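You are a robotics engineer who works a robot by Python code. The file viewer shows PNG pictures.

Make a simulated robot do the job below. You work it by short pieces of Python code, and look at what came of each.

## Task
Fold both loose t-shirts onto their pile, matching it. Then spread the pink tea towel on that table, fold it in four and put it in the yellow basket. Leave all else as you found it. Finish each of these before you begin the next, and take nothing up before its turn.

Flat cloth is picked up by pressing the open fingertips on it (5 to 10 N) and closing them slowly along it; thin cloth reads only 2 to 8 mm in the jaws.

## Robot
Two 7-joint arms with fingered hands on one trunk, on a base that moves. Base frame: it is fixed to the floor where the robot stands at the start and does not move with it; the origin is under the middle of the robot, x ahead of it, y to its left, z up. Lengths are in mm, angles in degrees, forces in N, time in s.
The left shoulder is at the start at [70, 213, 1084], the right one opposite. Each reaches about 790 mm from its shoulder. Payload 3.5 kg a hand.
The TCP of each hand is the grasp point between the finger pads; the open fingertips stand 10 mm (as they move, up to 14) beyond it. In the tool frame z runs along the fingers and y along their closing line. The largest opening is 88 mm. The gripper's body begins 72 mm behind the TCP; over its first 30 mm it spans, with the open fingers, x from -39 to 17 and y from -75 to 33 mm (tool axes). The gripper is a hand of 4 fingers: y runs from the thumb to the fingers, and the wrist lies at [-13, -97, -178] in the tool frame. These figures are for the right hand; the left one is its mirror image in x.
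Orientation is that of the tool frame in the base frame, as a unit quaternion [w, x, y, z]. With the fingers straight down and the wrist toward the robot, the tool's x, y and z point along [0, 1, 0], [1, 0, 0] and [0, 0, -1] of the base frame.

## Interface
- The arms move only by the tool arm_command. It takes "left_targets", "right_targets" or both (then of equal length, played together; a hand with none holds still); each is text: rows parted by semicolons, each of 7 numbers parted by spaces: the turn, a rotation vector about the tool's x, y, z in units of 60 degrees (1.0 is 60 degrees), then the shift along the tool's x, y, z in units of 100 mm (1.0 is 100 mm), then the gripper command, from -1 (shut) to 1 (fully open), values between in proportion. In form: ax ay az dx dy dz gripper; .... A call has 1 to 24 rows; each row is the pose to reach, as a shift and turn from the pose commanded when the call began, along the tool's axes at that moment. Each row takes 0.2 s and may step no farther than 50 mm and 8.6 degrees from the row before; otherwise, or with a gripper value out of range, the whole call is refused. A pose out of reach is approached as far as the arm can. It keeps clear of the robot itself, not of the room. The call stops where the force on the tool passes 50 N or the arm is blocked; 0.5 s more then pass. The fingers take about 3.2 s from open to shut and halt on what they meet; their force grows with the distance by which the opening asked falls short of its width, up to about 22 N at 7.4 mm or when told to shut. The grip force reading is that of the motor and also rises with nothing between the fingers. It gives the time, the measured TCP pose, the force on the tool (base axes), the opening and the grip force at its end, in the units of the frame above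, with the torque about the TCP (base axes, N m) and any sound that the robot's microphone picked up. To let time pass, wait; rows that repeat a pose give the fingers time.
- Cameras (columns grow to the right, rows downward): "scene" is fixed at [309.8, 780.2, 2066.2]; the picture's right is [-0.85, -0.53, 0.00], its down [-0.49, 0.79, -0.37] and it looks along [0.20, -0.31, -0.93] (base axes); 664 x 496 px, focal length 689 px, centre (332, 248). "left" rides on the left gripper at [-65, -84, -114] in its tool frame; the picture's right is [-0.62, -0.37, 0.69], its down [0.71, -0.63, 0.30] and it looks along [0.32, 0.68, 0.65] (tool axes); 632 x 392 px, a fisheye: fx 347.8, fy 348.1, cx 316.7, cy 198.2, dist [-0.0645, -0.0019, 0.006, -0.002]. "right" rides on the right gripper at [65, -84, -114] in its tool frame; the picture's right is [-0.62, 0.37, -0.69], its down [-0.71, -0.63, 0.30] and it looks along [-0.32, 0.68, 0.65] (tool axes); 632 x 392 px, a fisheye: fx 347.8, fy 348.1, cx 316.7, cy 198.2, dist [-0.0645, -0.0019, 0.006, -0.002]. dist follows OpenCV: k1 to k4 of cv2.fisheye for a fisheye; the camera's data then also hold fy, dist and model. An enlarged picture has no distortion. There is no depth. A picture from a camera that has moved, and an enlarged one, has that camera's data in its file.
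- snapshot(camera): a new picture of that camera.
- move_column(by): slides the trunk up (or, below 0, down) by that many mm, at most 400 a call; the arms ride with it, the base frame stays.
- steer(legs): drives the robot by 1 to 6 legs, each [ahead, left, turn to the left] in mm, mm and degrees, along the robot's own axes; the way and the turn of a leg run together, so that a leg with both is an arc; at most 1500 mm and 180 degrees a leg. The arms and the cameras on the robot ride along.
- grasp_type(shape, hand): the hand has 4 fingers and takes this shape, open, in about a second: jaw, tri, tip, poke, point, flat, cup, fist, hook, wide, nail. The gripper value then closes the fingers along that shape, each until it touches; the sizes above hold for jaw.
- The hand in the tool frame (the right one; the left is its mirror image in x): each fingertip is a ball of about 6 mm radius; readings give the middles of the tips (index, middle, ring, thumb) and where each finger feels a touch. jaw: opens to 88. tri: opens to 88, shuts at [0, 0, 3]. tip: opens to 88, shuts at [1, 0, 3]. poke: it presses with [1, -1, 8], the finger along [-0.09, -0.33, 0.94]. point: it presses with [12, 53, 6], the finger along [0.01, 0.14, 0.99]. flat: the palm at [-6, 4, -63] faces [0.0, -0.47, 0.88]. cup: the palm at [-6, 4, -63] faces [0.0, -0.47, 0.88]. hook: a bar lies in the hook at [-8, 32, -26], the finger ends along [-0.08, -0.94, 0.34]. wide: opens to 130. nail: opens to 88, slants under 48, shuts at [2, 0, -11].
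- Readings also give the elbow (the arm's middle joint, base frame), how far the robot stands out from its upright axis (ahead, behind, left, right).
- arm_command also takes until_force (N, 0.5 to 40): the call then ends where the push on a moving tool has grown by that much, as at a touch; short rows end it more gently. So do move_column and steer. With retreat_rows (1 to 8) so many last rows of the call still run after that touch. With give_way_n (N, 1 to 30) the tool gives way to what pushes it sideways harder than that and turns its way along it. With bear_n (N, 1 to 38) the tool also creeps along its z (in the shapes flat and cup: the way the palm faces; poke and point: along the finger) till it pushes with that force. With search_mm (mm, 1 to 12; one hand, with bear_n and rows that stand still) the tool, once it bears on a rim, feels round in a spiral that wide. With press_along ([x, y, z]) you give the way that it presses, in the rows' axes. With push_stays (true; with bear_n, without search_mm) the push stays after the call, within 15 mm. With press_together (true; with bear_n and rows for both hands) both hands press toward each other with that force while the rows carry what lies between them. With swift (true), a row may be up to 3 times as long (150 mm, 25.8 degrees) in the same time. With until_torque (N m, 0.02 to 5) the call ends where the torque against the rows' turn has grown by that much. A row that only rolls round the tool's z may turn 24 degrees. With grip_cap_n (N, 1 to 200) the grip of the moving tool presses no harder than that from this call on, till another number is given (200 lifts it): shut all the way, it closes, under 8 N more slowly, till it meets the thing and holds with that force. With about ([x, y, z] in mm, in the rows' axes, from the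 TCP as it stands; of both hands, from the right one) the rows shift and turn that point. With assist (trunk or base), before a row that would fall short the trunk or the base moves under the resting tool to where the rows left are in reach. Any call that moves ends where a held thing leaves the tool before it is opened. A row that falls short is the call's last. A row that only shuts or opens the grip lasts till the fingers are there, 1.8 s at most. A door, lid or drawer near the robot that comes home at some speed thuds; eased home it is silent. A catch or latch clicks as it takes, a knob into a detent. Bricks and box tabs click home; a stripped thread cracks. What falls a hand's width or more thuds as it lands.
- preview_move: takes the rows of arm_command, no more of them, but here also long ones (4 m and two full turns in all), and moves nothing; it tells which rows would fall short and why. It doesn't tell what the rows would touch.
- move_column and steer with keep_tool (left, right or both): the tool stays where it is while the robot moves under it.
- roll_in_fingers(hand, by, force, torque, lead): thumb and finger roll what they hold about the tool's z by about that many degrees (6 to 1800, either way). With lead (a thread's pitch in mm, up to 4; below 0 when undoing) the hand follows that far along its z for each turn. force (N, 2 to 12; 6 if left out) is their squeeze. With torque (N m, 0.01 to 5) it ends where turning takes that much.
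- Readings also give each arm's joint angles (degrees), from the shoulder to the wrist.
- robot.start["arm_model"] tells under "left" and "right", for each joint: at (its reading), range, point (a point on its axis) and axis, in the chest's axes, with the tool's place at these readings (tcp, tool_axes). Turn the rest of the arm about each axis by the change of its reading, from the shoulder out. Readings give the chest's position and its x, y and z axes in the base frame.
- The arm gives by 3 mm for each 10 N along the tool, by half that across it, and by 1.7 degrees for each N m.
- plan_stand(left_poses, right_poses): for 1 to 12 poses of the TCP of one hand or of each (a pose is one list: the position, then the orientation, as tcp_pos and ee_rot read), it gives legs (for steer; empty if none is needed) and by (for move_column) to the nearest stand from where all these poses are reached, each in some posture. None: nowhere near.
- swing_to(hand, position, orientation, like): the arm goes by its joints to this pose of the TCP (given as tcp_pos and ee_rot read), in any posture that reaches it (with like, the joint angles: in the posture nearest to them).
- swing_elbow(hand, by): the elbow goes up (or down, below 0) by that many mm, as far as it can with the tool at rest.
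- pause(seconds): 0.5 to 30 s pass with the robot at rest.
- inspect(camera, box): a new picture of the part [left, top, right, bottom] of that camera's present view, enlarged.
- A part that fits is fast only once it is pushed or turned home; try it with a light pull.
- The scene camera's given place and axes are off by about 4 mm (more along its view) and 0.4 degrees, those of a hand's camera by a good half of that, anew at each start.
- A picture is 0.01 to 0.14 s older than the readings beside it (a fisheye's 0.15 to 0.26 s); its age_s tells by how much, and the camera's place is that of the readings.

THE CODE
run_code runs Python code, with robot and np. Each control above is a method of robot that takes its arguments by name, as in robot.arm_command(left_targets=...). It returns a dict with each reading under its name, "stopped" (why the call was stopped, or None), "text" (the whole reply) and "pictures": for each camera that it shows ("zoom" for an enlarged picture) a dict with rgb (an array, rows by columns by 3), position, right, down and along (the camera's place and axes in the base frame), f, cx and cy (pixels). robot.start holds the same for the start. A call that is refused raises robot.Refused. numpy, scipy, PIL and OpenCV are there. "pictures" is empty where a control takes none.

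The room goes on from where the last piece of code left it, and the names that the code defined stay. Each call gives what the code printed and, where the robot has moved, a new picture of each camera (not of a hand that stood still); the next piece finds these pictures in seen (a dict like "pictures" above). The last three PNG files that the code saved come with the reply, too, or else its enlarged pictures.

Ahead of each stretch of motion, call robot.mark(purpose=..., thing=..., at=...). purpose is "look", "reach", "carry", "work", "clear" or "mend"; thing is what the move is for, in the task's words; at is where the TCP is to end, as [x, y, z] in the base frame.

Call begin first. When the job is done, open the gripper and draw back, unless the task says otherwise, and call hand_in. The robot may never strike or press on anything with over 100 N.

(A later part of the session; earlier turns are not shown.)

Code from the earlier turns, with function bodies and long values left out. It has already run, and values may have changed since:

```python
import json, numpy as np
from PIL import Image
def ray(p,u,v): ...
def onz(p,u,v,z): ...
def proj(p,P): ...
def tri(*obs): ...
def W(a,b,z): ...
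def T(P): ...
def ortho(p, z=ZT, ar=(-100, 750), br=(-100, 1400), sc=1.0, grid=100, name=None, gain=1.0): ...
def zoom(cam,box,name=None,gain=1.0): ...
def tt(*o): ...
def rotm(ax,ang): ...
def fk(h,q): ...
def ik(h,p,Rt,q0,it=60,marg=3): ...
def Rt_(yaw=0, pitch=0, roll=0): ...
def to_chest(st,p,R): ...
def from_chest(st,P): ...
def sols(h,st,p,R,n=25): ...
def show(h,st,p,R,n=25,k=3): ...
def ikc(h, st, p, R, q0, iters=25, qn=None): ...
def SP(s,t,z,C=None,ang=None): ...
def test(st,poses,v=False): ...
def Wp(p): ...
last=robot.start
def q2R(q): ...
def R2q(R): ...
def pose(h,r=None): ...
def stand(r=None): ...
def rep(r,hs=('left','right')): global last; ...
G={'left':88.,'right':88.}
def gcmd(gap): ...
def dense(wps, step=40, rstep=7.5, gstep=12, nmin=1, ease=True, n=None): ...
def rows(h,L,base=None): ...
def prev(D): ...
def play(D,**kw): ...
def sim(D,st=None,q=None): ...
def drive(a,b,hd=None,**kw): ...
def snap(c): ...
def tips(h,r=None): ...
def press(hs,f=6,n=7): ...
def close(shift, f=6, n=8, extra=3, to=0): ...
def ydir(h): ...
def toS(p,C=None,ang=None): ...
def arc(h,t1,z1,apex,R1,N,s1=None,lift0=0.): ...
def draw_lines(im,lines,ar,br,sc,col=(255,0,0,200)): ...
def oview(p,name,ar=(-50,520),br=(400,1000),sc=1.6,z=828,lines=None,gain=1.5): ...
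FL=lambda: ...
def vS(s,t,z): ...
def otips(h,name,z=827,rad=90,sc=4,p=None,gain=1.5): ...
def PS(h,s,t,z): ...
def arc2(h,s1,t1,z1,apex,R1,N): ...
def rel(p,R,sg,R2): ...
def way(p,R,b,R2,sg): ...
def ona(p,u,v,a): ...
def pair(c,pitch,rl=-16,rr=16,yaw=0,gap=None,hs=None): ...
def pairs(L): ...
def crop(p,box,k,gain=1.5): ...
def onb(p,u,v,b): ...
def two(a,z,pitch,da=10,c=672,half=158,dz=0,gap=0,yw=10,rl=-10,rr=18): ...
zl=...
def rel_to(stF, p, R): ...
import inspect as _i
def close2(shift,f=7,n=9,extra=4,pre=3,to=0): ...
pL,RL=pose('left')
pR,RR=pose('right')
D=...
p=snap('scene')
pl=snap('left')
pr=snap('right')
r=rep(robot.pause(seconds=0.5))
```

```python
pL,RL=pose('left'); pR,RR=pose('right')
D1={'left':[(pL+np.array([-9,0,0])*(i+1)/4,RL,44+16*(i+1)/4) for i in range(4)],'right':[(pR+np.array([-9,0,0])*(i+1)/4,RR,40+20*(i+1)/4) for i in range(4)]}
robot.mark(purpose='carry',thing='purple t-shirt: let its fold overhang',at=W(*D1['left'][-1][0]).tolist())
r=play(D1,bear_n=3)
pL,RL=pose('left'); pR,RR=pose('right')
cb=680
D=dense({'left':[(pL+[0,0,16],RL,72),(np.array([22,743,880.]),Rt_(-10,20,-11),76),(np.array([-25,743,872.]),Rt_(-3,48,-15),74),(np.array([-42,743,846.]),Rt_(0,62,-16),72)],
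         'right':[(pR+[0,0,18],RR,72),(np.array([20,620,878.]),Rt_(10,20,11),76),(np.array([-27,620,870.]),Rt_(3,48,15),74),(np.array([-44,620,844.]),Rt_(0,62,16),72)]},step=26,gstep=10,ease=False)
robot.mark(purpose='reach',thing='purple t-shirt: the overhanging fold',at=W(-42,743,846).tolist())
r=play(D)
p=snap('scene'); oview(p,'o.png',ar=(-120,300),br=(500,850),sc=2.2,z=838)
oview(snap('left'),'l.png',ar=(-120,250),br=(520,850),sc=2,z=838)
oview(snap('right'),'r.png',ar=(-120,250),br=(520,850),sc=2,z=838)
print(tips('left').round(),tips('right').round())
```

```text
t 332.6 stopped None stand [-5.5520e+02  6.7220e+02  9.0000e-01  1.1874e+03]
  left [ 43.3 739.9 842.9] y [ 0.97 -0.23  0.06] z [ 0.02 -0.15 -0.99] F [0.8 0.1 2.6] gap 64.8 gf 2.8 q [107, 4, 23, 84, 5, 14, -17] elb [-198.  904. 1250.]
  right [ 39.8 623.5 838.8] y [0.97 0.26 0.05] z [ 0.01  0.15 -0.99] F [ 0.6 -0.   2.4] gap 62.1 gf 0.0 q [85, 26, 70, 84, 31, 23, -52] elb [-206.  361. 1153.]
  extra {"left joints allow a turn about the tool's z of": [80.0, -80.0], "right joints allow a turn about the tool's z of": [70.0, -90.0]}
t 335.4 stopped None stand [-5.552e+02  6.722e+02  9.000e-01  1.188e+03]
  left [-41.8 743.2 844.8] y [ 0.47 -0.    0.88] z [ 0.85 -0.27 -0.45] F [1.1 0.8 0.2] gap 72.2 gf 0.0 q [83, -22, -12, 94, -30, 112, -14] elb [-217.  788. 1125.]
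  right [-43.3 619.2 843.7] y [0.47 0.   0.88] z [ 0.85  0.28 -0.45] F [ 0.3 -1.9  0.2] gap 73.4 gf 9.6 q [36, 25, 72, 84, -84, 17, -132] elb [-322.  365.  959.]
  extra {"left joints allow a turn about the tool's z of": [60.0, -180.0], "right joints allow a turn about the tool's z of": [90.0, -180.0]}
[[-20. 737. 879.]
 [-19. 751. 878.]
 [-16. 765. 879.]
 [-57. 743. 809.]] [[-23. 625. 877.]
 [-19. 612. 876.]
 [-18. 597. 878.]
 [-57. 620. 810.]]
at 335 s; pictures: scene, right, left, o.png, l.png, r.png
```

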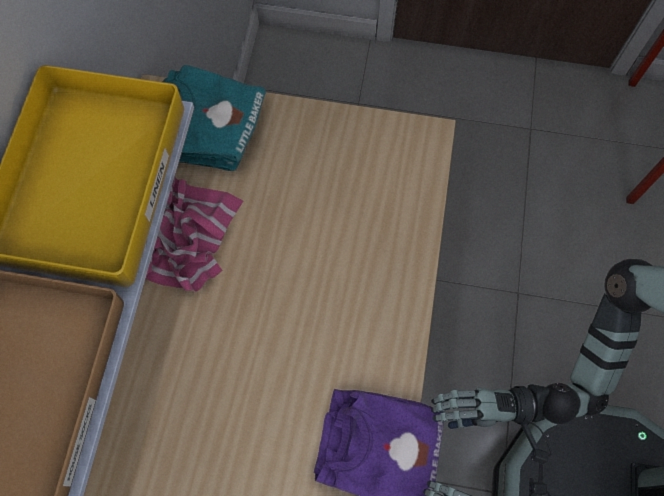

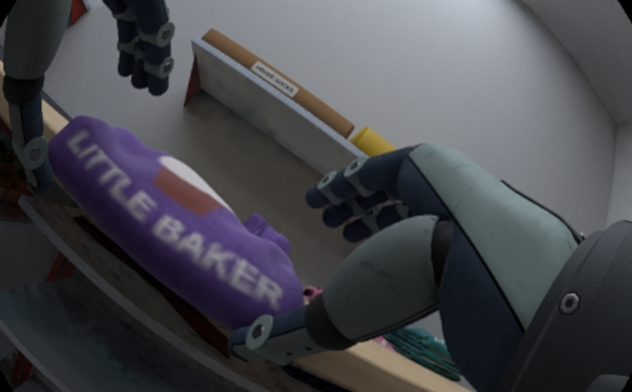

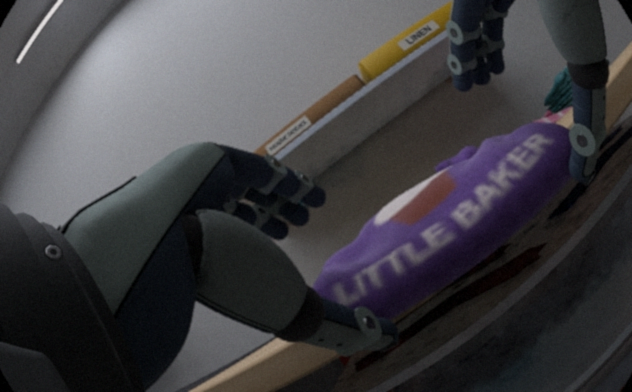

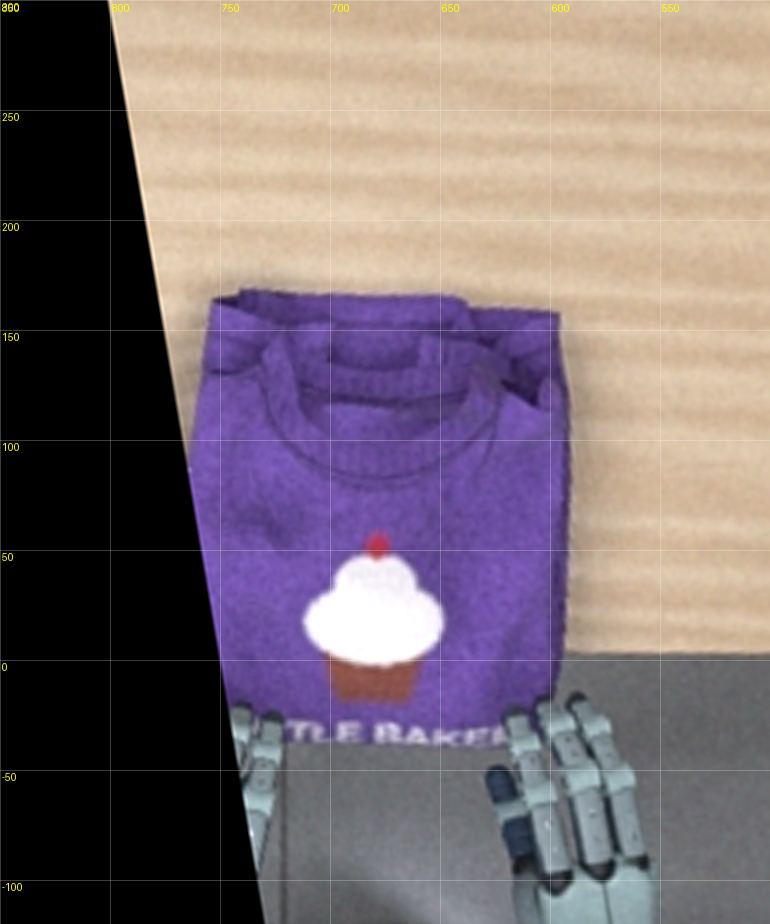

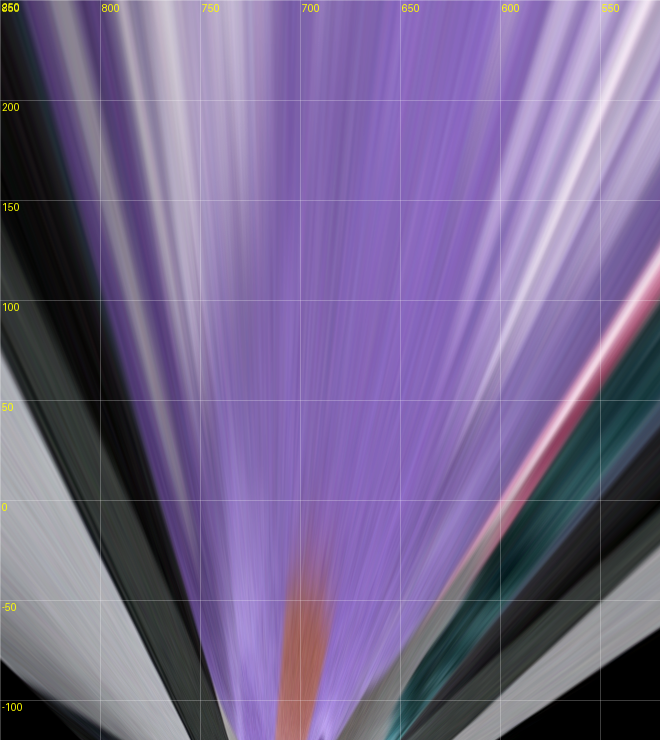

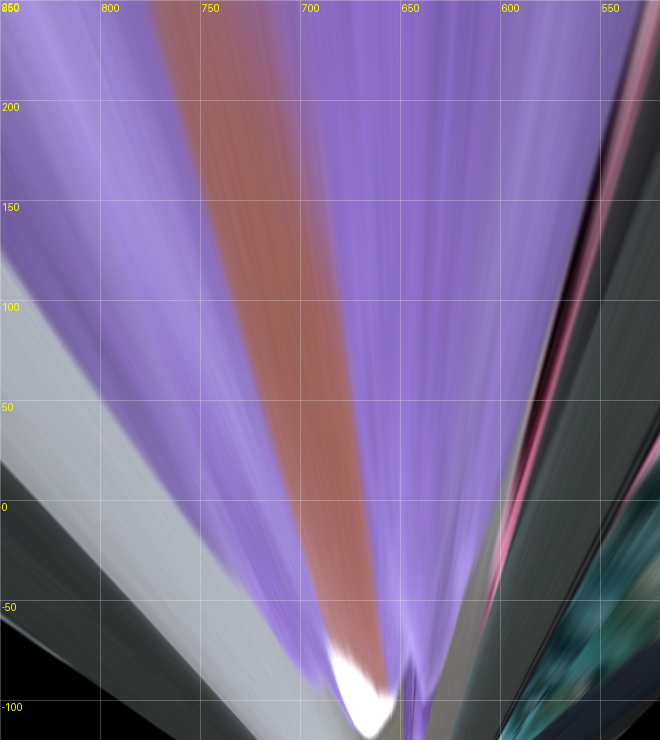

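```python
pl=snap('left'); pr=snap('right')
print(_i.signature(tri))
print(tt((pl,440,205),(pr,190,195)))
for n,h in (('left','left'),):
    print([ (j['range']) for j in robot.start['arm_model']['left']['joints']] if 'joints' in robot.start['arm_model']['left'] else robot.start['arm_model']['left'])
zoom('left',[300,100,620,340],'l.png',1.5); zoom('right',[20,100,340,370],'r.png',1.5)
```

```text
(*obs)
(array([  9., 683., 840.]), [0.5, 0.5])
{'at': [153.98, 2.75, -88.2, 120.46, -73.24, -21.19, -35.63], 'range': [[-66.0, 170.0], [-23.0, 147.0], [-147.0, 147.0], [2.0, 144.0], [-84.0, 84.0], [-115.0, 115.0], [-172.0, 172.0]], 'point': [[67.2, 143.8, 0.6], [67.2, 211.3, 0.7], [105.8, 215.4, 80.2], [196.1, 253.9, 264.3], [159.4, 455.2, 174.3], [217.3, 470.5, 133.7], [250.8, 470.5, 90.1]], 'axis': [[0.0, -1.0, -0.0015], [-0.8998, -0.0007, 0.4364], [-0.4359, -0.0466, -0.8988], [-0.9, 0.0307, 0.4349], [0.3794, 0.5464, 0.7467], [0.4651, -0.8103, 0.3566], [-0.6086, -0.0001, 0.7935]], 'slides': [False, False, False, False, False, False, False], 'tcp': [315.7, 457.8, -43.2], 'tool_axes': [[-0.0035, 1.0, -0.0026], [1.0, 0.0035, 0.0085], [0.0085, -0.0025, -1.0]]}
at 335 s; pictures: l.png, r.png
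```

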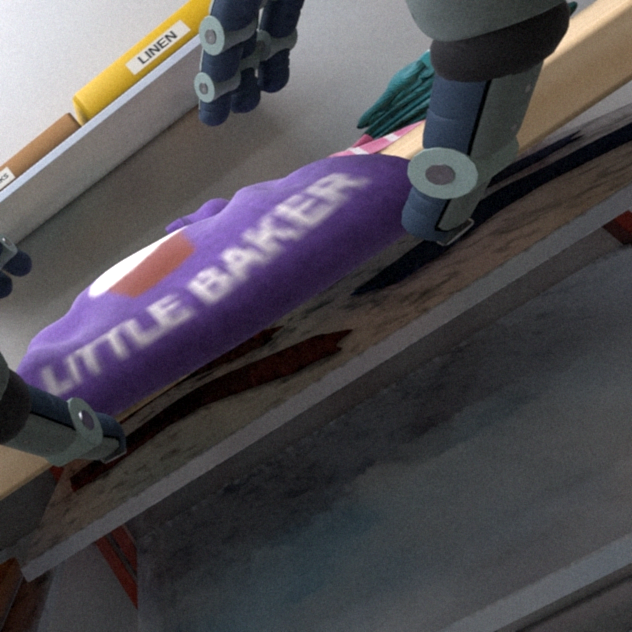

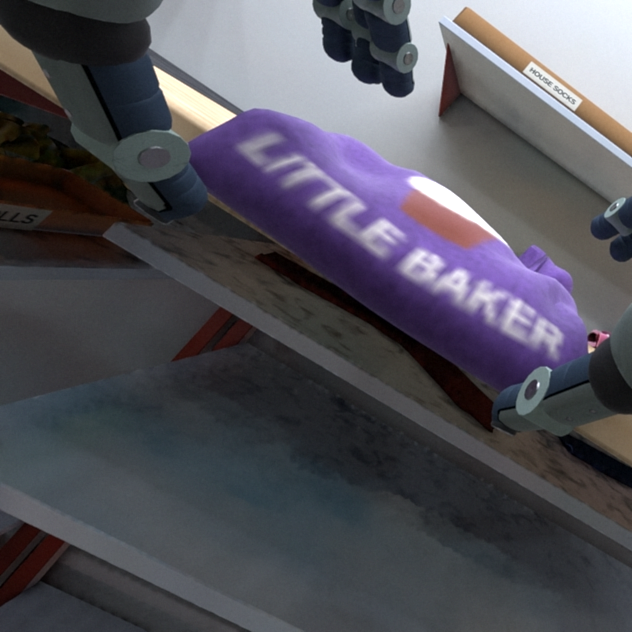

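```python
cb=681
def PR(a,b,z,pitch,rl=-16,rr=16,gap=None,yaw=0): return pair(np.array([a,b,z],float),pitch,rl,rr,yaw,gap,hs=np.array([1,61.,0.5]))
D=dense(pairs([PR(-34,cb,824,62,gap=76),PR(-2,cb,822,62,gap=76)]),step=20)
r=prev(D); sim(D)
D2=dense(pairs([PR(-2,cb,822,62,gap=76),PR(-16,cb,829,62,gap=0),PR(10,cb-10,920,55),PR(35,cb-50,1030,48),PR(35,cb-110,1105,45)]),step=40)
r=prev(D2); sim(D2)
```

```text
preview N 3 : every row is in reach
left fingertips at the last pose, as now bent (base frame): [[240.0, 672.0, 856.0], [237.0, 686.0, 855.0], [234.0, 700.0, 856.0], [204.0, 663.0, 786.0]]
right fingertips at the last pose, as now bent (base frame): [[280.0, 570.0, 854.0], [288.0, 558.0, 854.0], [295.0, 546.0, 855.0], [250.0, 552.0, 786.0]]
left 0 [-35. 742. 826.] [ 79. -19.  -9.  88. -23. 108. -10.] elb [-219.  798. 1110.] wr [-228.  803.  819.] e 0 m 4
left 2 [ -1. 742. 822.] [ 80. -15.  -4.  81. -11. 101.  -2.] elb [-215.  814. 1109.] wr [-194.  803.  816.] e 0 m 8
right 0 [-37. 620. 825.] [  32.   23.   79.   77.  -78.   13. -129.] elb [-338.  374.  945.] wr [-230.  559.  818.] e 0 m 6
right 2 [ -3. 620. 821.] [  28.   21.   92.   71.  -67.    6. -128.] elb [-345.  384.  937.] wr [-196.  559.  815.] e 0 m 17
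preview N 17 : every row is in reach
left fingertips at the last pose, as now bent (base frame): [[325.0, 588.0, 1132.0], [321.0, 602.0, 1130.0], [318.0, 616.0, 1130.0], [271.0, 572.0, 1076.0]]
right fingertips at the last pose, as now bent (base frame): [[365.0, 485.0, 1130.0], [372.0, 474.0, 1128.0], [380.0, 461.0, 1129.0], [317.0, 461.0, 1075.0]]
left 0 [-24. 743. 835.] [ 81. -18.  -9.  88. -24. 107. -10.] elb [-216.  800. 1119.] wr [-217.  804.  828.] e 0 m 5
left 4 [ -7. 742. 824.] [ 80. -14.   0.  83.   2. 102.   7.] elb [-213.  817. 1112.] wr [-201.  803.  817.] e 0 m 9
left 8 [-12. 741. 842.] [ 84. -11.  11.  88.  28. 103.  24.] elb [-206.  830. 1129.] wr [-205.  802.  841.] e 0 m 12
left 12 [  33.  705. 1004.] [120.  -9.  23. 109.  26.  76.  21.] elb [-227.  831. 1312.] wr [-157.  766. 1038.] e 0 m 14
left 16 [  36.  632. 1106.] [120.   8.  59. 106.  42.  61.  -2.] elb [-229.  905. 1324.] wr [-151.  693. 1156.] e 0 m 31
right 0 [-25. 620. 834.] [  34.   23.   79.   77.  -77.   14. -129.] elb [-329.  371.  951.] wr [-219.  558.  827.] e 0 m 7
right 4 [ -9. 620. 823.] [  23.   21.  102.   75.  -62.    0. -134.] elb [-367.  382.  927.] wr [-203.  559.  816.] e 0 m 22
right 8 [-14. 619. 841.] [  20.   24.  108.   84.  -56.    3. -140.] elb [-379.  368.  926.] wr [-207.  558.  840.] e 0 m 28
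right 12 [  31.  583. 1003.] [  45.   43.  106.  114.  -40.   43. -130.] elb [-309.  283. 1026.] wr [-159.  522. 1037.] e 0 m 30
right 16 [  34.  510. 1105.] [ 71.  63. 107. 123.   6.  47. -82.] elb [-327.  211. 1144.] wr [-153.  449. 1154.] e 0 m 21
at 335 s; pictures: scene
```

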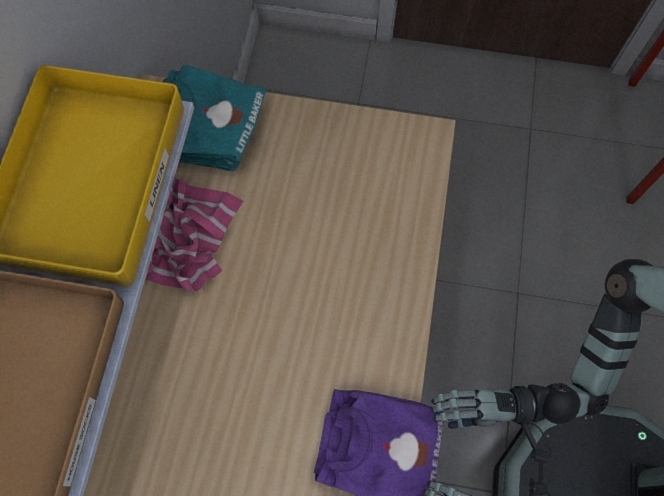

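```python
robot.mark(purpose='reach',thing='purple t-shirt: take the packet by its fold',at=W(-2,742,822).tolist())
r=play(D)
if not r['stopped']:
    r=close({'left':np.array([-13,0,6.]),'right':np.array([-13,0,6.])},f=None,n=10,extra=5)
    p=snap('scene'); oview(p,'o.png',ar=(-120,300),br=(500,850),sc=2.2,z=838)
```

```text
t 336.5 stopped None stand [-5.5520e+02  6.7220e+02  9.0000e-01  1.1868e+03]
  left [-3.000e-01  7.423e+02  8.223e+02] y [ 0.47 -0.01  0.88] z [ 0.85 -0.28 -0.45] F [0.9 0.6 0. ] gap 76.8 gf 0.0 q [79, -17, -9, 82, -24, 103, -12] elb [-213.  811. 1107.]
  right [ -3.4 620.6 820.7] y [ 0.47 -0.    0.88] z [ 0.85  0.27 -0.45] F [-0.4 -1.5  0.6] gap 75.5 gf 0.0 q [31, 22, 86, 72, -71, 9, -127] elb [-335.  384.  942.]
  extra {"left joints allow a turn about the tool's z of": [10.0, -160.0], "right joints allow a turn about the tool's z of": [110.0, -180.0]}
t 340.0 stopped None stand [-5.552e+02  6.722e+02  9.000e-01  1.187e+03]
  left [-15.7 741.7 830. ] y [0.47 0.   0.88] z [ 0.85 -0.28 -0.45] F [-1.3  0.8  4.4] gap 2.4 gf 21.9 q [81, -18, -9, 86, -25, 106, -11] elb [-214.  805. 1113.]
  right [-16.2 619.7 830.4] y [ 0.46 -0.01  0.89] z [ 0.85  0.27 -0.44] F [ 0.9 -2.5  7.1] gap 0.0 gf 22.2 q [31, 23, 85, 76, -74, 10, -129] elb [-338.  377.  943.]
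  extra {'left_mean force': [-0.16, 0.45, 4.19], 'right_mean force': [1.59, -1.42, 5.05], "left joints allow a turn about the tool's z of": [10.0, -160.0], "right joints allow a turn about the tool's z of": [100.0, -180.0]}
at 340 s; pictures: scene, right, left, o.png
```

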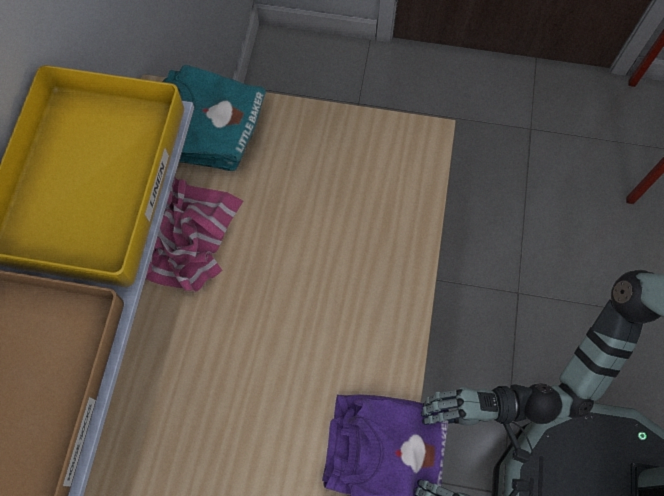

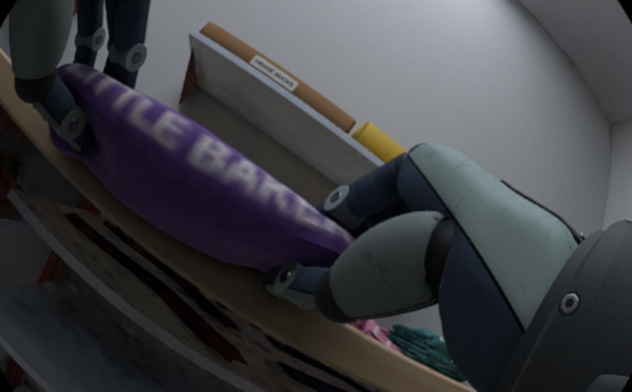

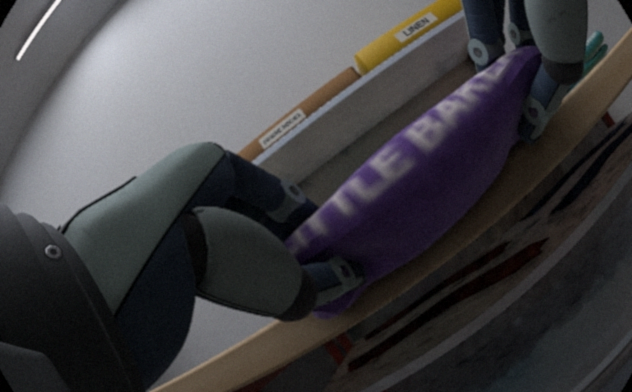

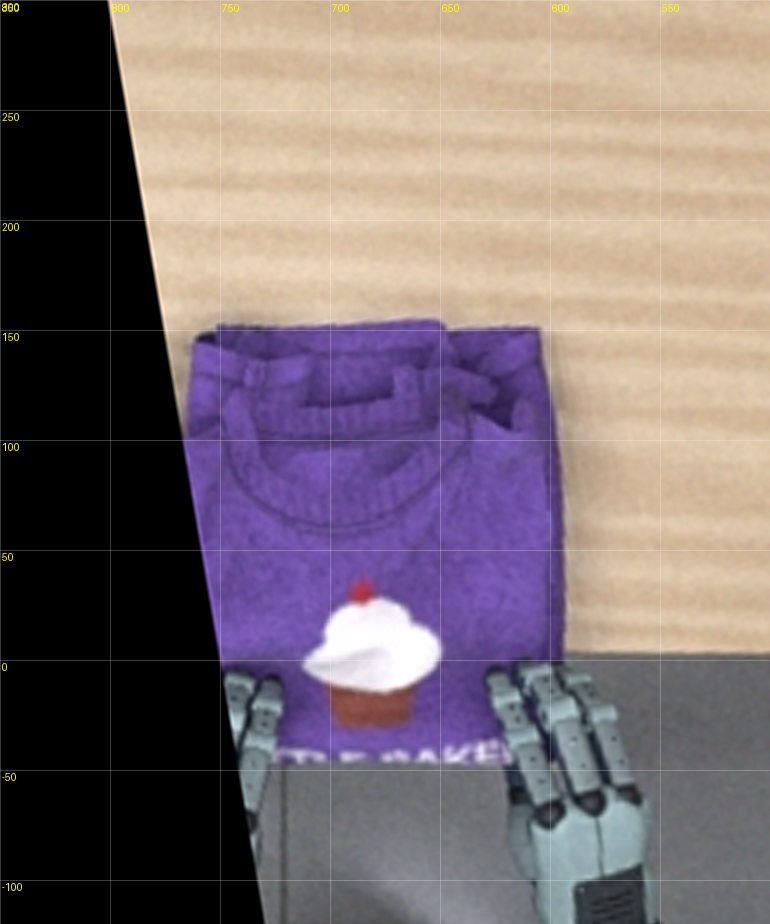

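```python
D=dense(pairs([PR(-10,cb,862,60),PR(15,cb,930,54),PR(36,cb,1000,49),PR(38,cb-25,1070,46),PR(36,cb-112,1125,45)]),step=36)
r=prev(D)
if 'every row is in reach' in r['text']:
    robot.mark(purpose='carry',thing='purple t-shirt: to the pile',at=W(36,cb-51,1125).tolist())
    r=play(D)
    p=snap('scene'); Image.fromarray(p['rgb']).save('s.png')
    zoom('scene',[300,280,560,480],'z.png',1.4)
```

```text
preview N 10 : every row is in reach
left fingertips at the last pose, as now bent (base frame): [[308.0, 579.0, 1126.0], [305.0, 591.0, 1124.0], [295.0, 605.0, 1118.0], [296.0, 577.0, 1116.0]]
right fingertips at the last pose, as now bent (base frame): [[349.0, 479.0, 1124.0], [357.0, 468.0, 1122.0], [359.0, 452.0, 1117.0], [339.0, 470.0, 1111.0]]
t 343.3 stopped None stand [-5.552e+02  6.722e+02  9.000e-01  1.188e+03]
  left [  40.4  628.8 1123.2] y [ 0.71 -0.    0.7 ] z [ 0.68 -0.28 -0.68] F [ 0.8  0.6 -0.2] gap 2.0 gf 22.2 q [112, 14, 73, 106, 45, 63, -16] elb [-214.  940. 1289.]
  right [  38.3  509.  1120.1] y [0.72 0.01 0.7 ] z [ 0.67  0.28 -0.69] F [-0.3 -1.3  0. ] gap 0.0 gf 22.3 q [62, 61, 124, 123, 19, 47, -80] elb [-326.  219. 1127.]
  extra {"left joints allow a turn about the tool's z of": [170.0, -10.0], "right joints allow a turn about the tool's z of": [20.0, -110.0]}
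at 344 s; pictures: scene, right, left, s.png, z.png
```

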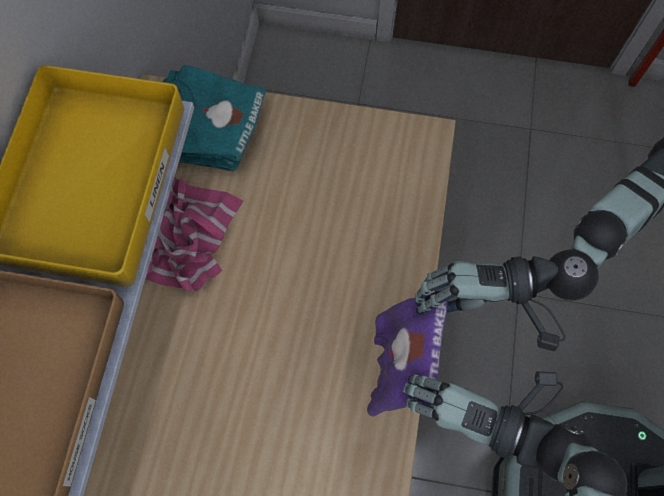

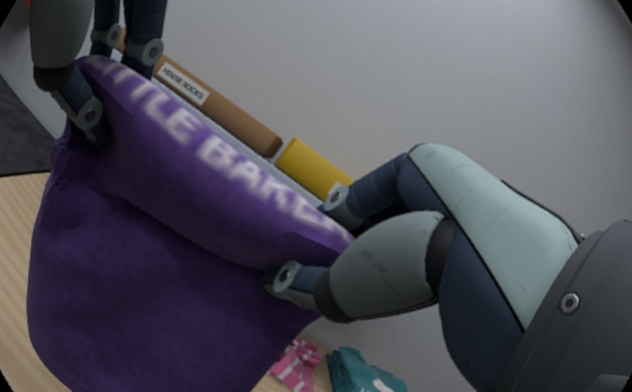

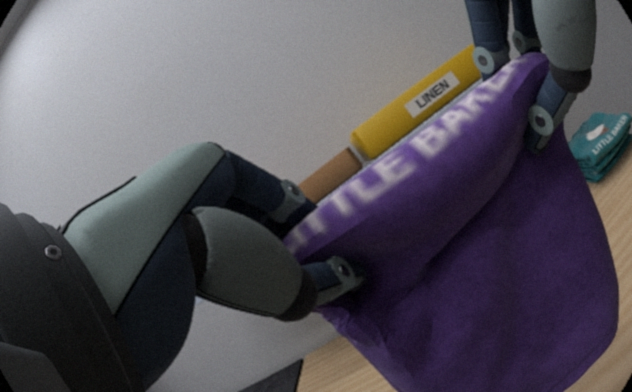

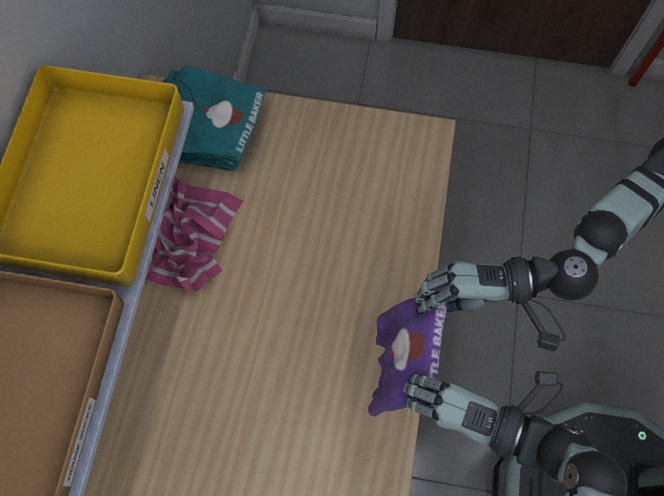

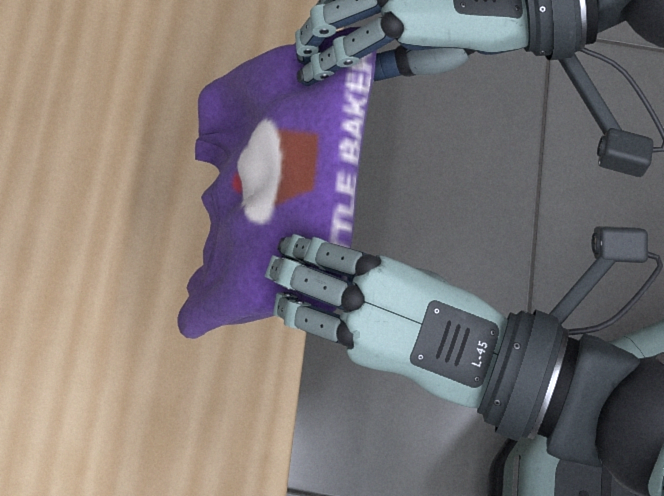

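```python
zl=zoom('left',[330,220,700,520],'l.png',1.8); zr=zoom('right',[-60,220,310,520],'r.png',1.8)
p=zoom('scene',[130,40,300,190]); oview(p,'o.png',ar=(370,680),br=(-40,280),sc=2.6,z=875)
print(zl['rgb'].shape)
```

```text
Traceback (most recent call last):
  File "code131", line 1, in <module>
    zl=zoom('left',[330,220,700,520],'l.png',1.8); zr=zoom('right',[-60,220,310,520],'r.png',1.8)
  File "code5", line 3, in zoom
    r=robot.inspect(camera=cam,box=box); p=r['pictures']['zoom']
Refused: 700 is not a number from 0 to 632
at 344 s; pictures: none, as the robot has not moved
```

```python
zl=zoom('left',[340,250,632,392],'l.png',1.8); zr=zoom('right',[0,250,292,392],'r.png',1.8)
p=zoom('scene',[130,40,300,190]); oview(p,'o.png',ar=(370,680),br=(-40,280),sc=2.6,z=875)
print(zl['rgb'].shape)
```

```text
(632, 632, 3)
at 345 s; pictures: l.png, r.png, o.png
```

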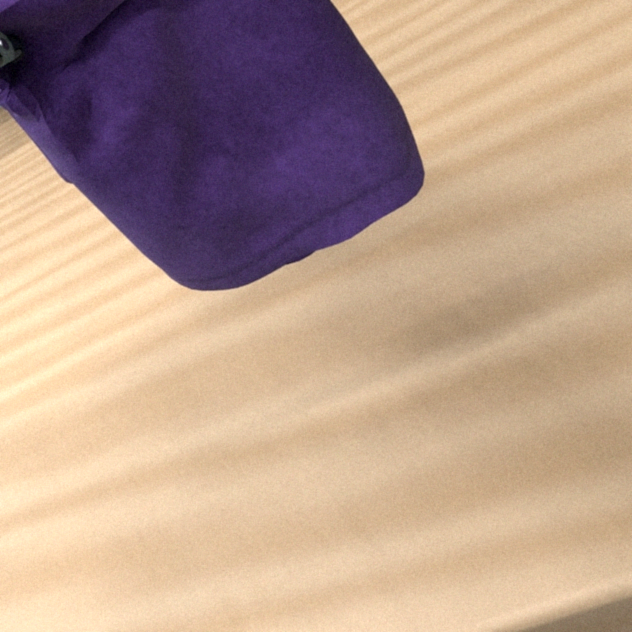

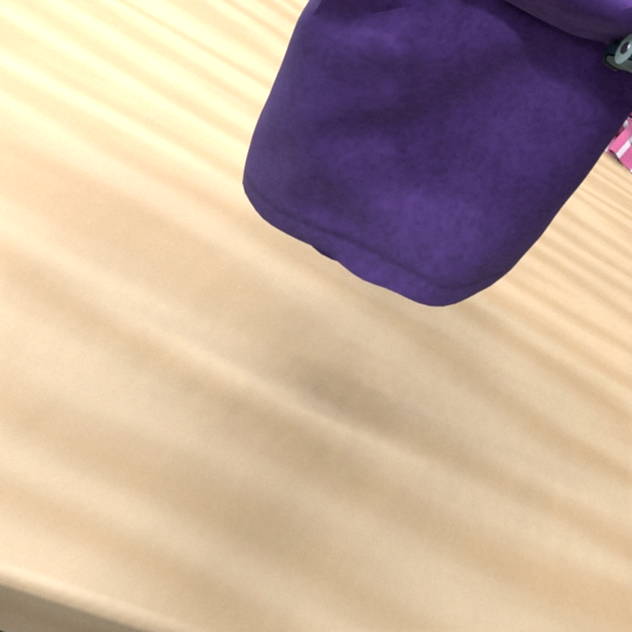

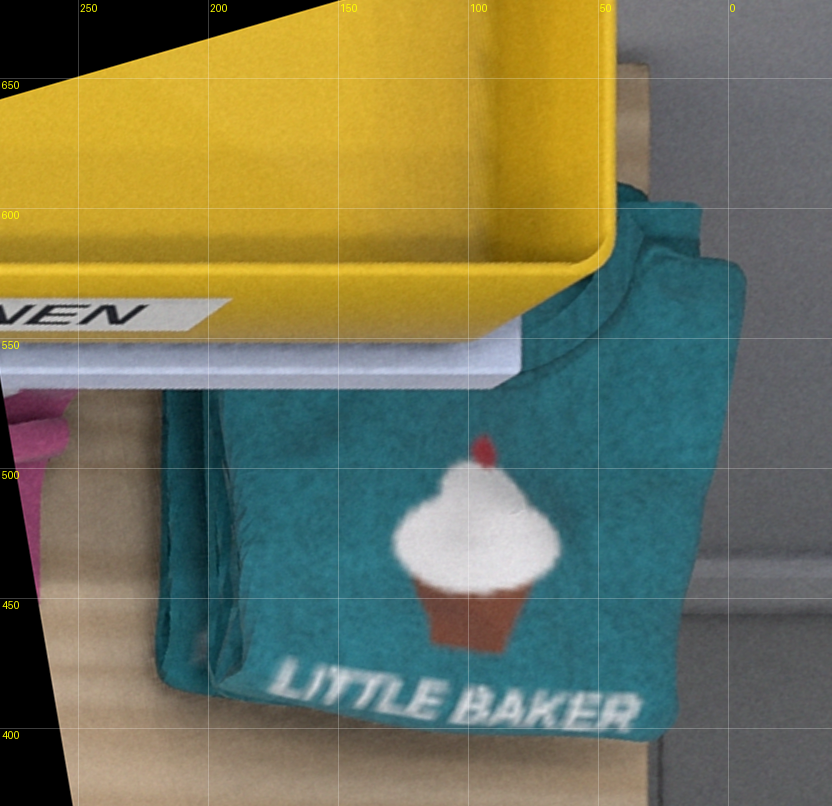

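```python
print(tt((zl,300,260),(zr,330,259)), tt((zl,205,290),(zr,250,200)), tt((zl,421,188),(zr,445,305)))
print(pose('left')[0],pose('right')[0])
def boxd(P,lo,hi):
    d=np.maximum(np.maximum(np.array(lo)-P,P-np.array(hi)),0); return np.linalg.norm(d,axis=-1)
SHELF=[([446,241,1116],[690,2000,1134]),([453,251,1134],[665,1000,1193]),([685,-1000,0],[900,2000,2500])]
def body(h,p,R,P):
    sg=1 if h=='right' else -1
    pts=[];rad=[]
    for u in np.linspace(0,1,8): pts.append(P[3]*(1-u)+P[5]*u); rad.append(48-6*u)
    for u in np.linspace(0,1,4): pts.append(P[5]*(1-u)+(p+R@np.array([-11*sg,-45,-115]))*u); rad.append(40)
    for x in (-39,20):
        for y,z in ((33,-72),(-57,-72),(33,-102),(-75,-102),(45,-45),(20,0)):
            pts.append(p+R@np.array([x*sg,y,z])); rad.append(2)
    pts.append(p+R@np.array([65*sg,-84,-114])); rad.append(22)
    return np.array(pts),np.array(rad)
def clear(D,st=None,q=None,v=True,every=2):
    st=st or stand(); out={}
    for h,L in D.items():
        qq=np.array(last[h+'_joint angles']) if q is None else q[h]
        for i,(p,R,g) in enumerate(L):
            qq,e,P,m=ikc(h,st,p,R,qq,iters=2)
            pts,rad=body(h,p,R,P); c=np.min([boxd(pts,*b)-rad for b in SHELF],axis=0); k=c.argmin()
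            if v and (i%every==0 or i==len(L)-1): print(h,i,p.round(),qq.round(),'elb',P[3].round(),'wr',P[5].round(),'e',round(e),'m',round(m),'clr',round(c[k]),k,'zmin',round((pts[:,2]-rad).min()))
        out[h]=qq
    return out
stP=(-190,212,-3.6,1100)
def PL(a,z,pitch,rl=-5,rr=26,b=110,gap=0,yaw=-1): return PR(a,b,z,pitch,rl,rr,gap,yaw)
for W_ in [PL(560,1100,58),PL(610,1085,64),PL(600,1050,62),PL(560,1010,56),PL(505,965,50),PL(450,915,42)]:
    clear({h:[W_[h]]*1 for h in W_},st=stP,q={'left':np.array([100,0,50,60,20,50,0.]),'right':np.array([70,30,90,80,20,40,-70.])})
```

```text
(array([ 93., 569., 864.]), [3.4, 3.4]) (array([100., 634., 867.]), [4.5, 4.5]) (array([ 80., 490., 889.]), [1.9, 1.9])
[  40.39742412  628.83022202 1123.2       ] [  38.26048068  508.96182138 1120.1       ]
left 0 [ 562.  171. 1100.] [118.  -1.  45.  67.  24.  47. -22.] elb [ 157.  377. 1223.] wr [ 362.  203. 1112.] e 0 m 22 clr 7 11 zmin 1070
right 0 [ 558.   49. 1100.] [ 86.  35.  95.  71.  -7.  12. -82.] elb [ 111. -169. 1085.] wr [ 374.  -37. 1099.] e 0 m 52 clr 101 17 zmin 1037
left 0 [ 612.  171. 1086.] [107.  -8.  36.  45.  12.  43. -24.] elb [ 170.  344. 1165.] wr [ 412.  203. 1076.] e 0 m 15 clr 11 11 zmin 1034
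right 0 [ 608.   49. 1084.] [ 83.  22.  92.  45. -17.  -2. -83.] elb [ 141. -107. 1068.] wr [ 425.  -37. 1065.] e 0 m 43 clr 52 17 zmin 1020
left 0 [ 602.  171. 1050.] [106.  -7.  35.  50.  13.  46. -23.] elb [ 172.  347. 1160.] wr [ 402.  203. 1048.] e 0 m 16 clr 19 14 zmin 1006
right 0 [ 598.   49. 1050.] [ 81.  24.  91.  50. -19.   1. -83.] elb [ 134. -118. 1055.] wr [ 415.  -37. 1036.] e 0 m 47 clr 61 17 zmin 994
left 0 [ 562.  171. 1010.] [109.  -3.  40.  65.  19.  52. -20.] elb [ 172.  366. 1178.] wr [ 363.  203. 1029.] e 0 m 20 clr 29 14 zmin 986
right 0 [ 558.   49. 1010.] [ 79.  34.  89.  68. -17.  10. -83.] elb [ 111. -161. 1048.] wr [ 374.  -37. 1016.] e 0 m 57 clr 100 17 zmin 974
left 0 [507. 171. 966.] [109.   1.  47.  80.  29.  59. -16.] elb [ 174.  386. 1181.] wr [ 311.  202. 1004.] e 0 m 24 clr 64 14 zmin 956
right 0 [503.  49. 964.] [ 76.  43.  87.  85. -16.  18. -83.] elb [  81. -198. 1040.] wr [321. -37. 990.] e 0 m 59 clr 155 17 zmin 948
left 0 [452. 171. 916.] [105.   5.  55.  90.  42.  63. -10.] elb [ 180.  402. 1162.] wr [263. 202. 981.] e 0 m 28 clr 111 14 zmin 924
right 0 [448.  49. 914.] [ 73.  49.  86.  98. -14.  25. -82.] elb [  54. -223. 1034.] wr [271. -37. 965.] e 0 m 46 clr 209 17 zmin 910
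at 345 s; pictures: none, as the robot has not moved
```

```python
zl2=zoom('left',[420,290,632,392],'l.png',2.2); zr2=zoom('right',[0,290,212,392],'r.png',2.2)
zs=zoom('scene',[340,280,480,430],'z.png',1.6)
for z in (zl,zr,zl2,zr2): print(T(z['position']).round(),z['f'],z['cx'],z['cy'],z.get('age_s'))
```

```text
[-109.  599. 1155.] 304.3 -20.8 -20.8 0.194
[-111.  539. 1152.] 304.9 653.8 -22.1 0.193
[-109.  599. 1155.] 339.3 -95.8 -95.8 0.194
[-111.  539. 1152.] 339.3 727.5 -95.8 0.193
at 345 s; pictures: l.png, r.png, z.png
```

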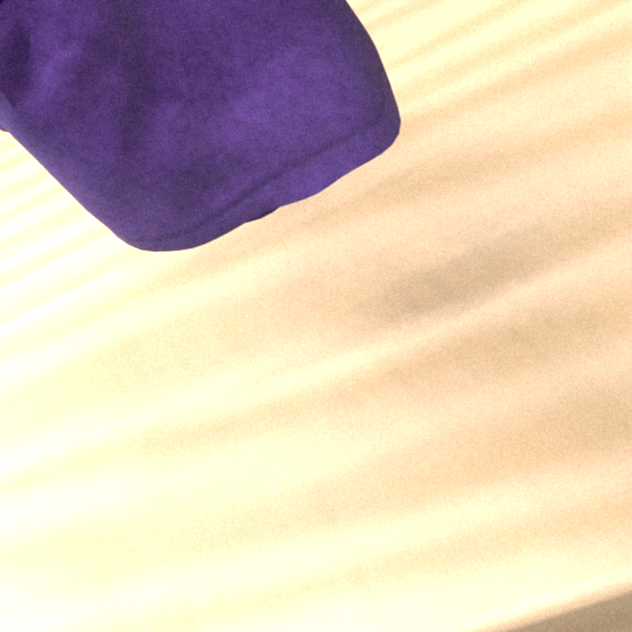

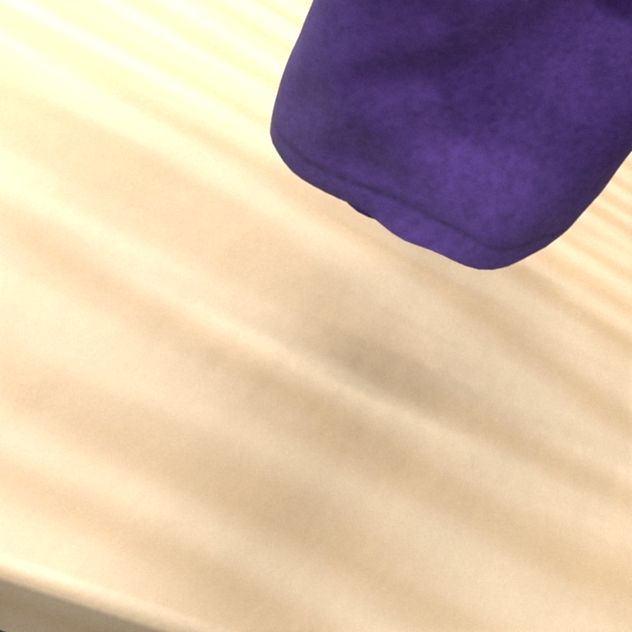

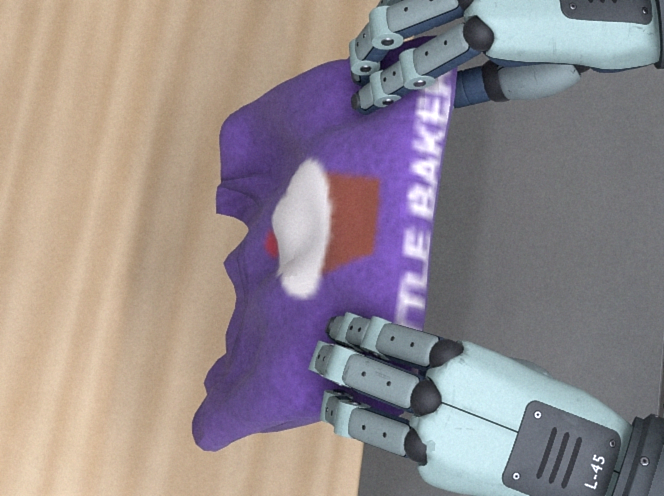

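```python
print('shadow',tt((zl2,470,280),(zr2,385,372)),'bump',tt((zl2,243,221),(zr2,346,201)),tt((zl2,274,209),(zr2,375,219)))
ims=[]
for z in (825,865,905,945):
    A=np.array(ortho(zl,z=z,br=(420,720),ar=(-20,200),sc=1.2,gain=1.5,grid=50).convert('RGB')).astype(float)
    B=np.array(ortho(zr,z=z,br=(420,720),ar=(-20,200),sc=1.2,gain=1.5,grid=50).convert('RGB')).astype(float)
    ims.append(np.stack([A[...,1],B[...,1],B[...,1]],-1))
Image.fromarray(np.vstack([np.hstack(ims[:2]),np.hstack(ims[2:])]).astype(np.uint8)).resize((1200,880)).save('o.png')
```

```text
shadow (array([ 79., 504., 800.]), [1.7, 1.7]) bump (array([ 77., 581., 890.]), [3.5, 3.5]) (array([ 80., 563., 884.]), [3.2, 3.2])
at 345 s; pictures: o.png
```

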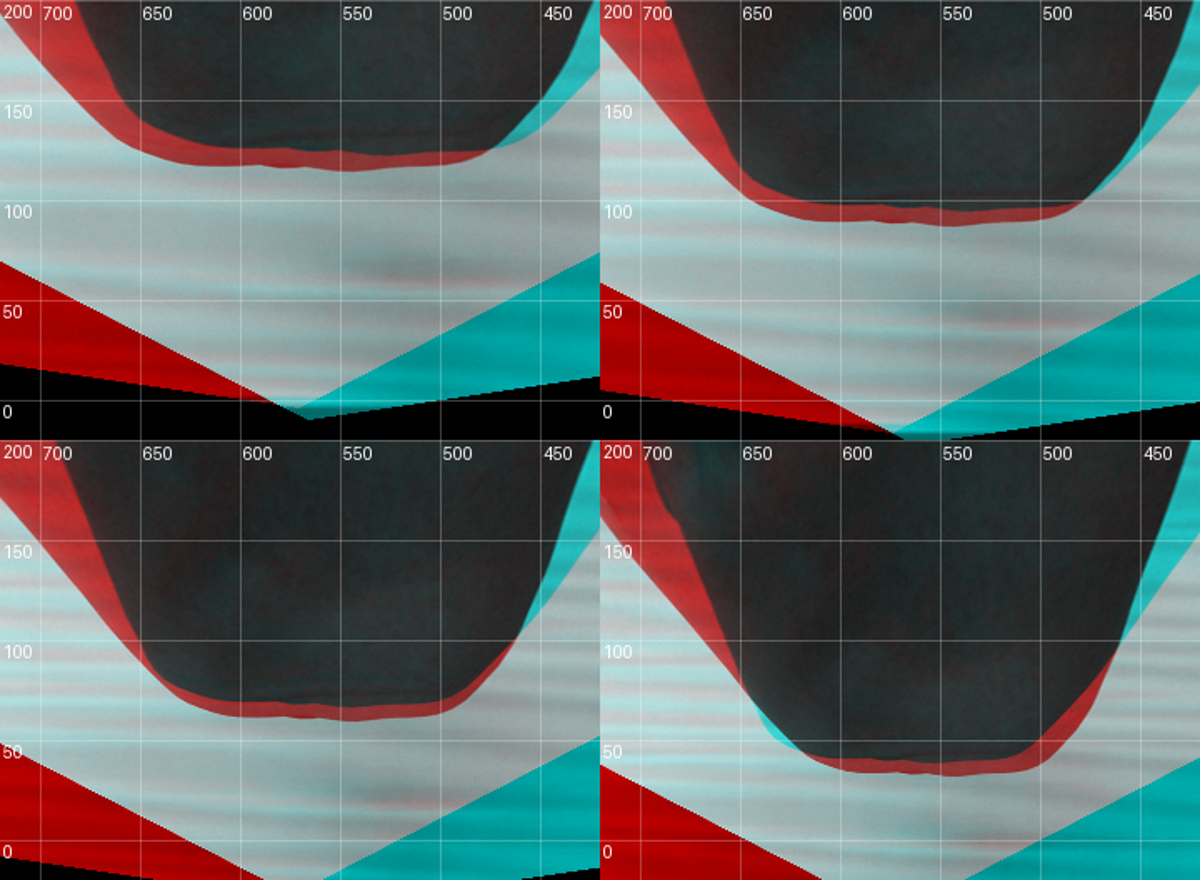

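```python
robot.mark(purpose='carry',thing='purple t-shirt: to the pile',at=W(400,133,1123).tolist())
r=rep(robot.move_column(by=-80,keep_tool='both'))
if not r['stopped']:
    r=drive(-192,212,-3.6)
    p=snap('scene'); oview(p,'o.png',ar=(250,680),br=(-100,350),sc=2,z=880)
```

```text
t 346.6 stopped None stand [-5.5520e+02  6.7220e+02  9.0000e-01  1.1087e+03]
  left [  40.3  629.5 1123.8] y [ 0.71 -0.    0.7 ] z [ 0.68 -0.28 -0.68] F [ 0.6  0.2 -0.4] gap 2.0 gf 21.9 q [117, 15, 83, 103, 56, 54, -14] elb [-227.  943. 1240.]
  right [  38.9  509.2 1121.3] y [0.72 0.   0.7 ] z [ 0.67  0.28 -0.69] F [-0.2 -0.8  0.1] gap 0.0 gf 21.6 q [78, 57, 129, 120, 47, 44, -60] elb [-300.  230. 1091.]
t 350.6 stopped None stand [-188.1  214.8   -3.8 1108.8]
  left [ 399.4  122.6 1122.9] y [ 0.71 -0.06  0.7 ] z [ 0.65 -0.33 -0.68] F [ 1.1  0.3 -0.1] gap 2.0 gf 22.2 q [117, 15, 83, 103, 56, 54, -14] elb [ 158.  457. 1240.]
  right [ 387.8    2.7 1120.2] y [ 0.72 -0.05  0.7 ] z [ 0.69  0.22 -0.69] F [-0.3 -1.2 -0.2] gap 0.0 gf 21.6 q [78, 57, 129, 120, 47, 44, -60] elb [  27. -247. 1090.]
at 351 s; pictures: scene, right, left, o.png
```

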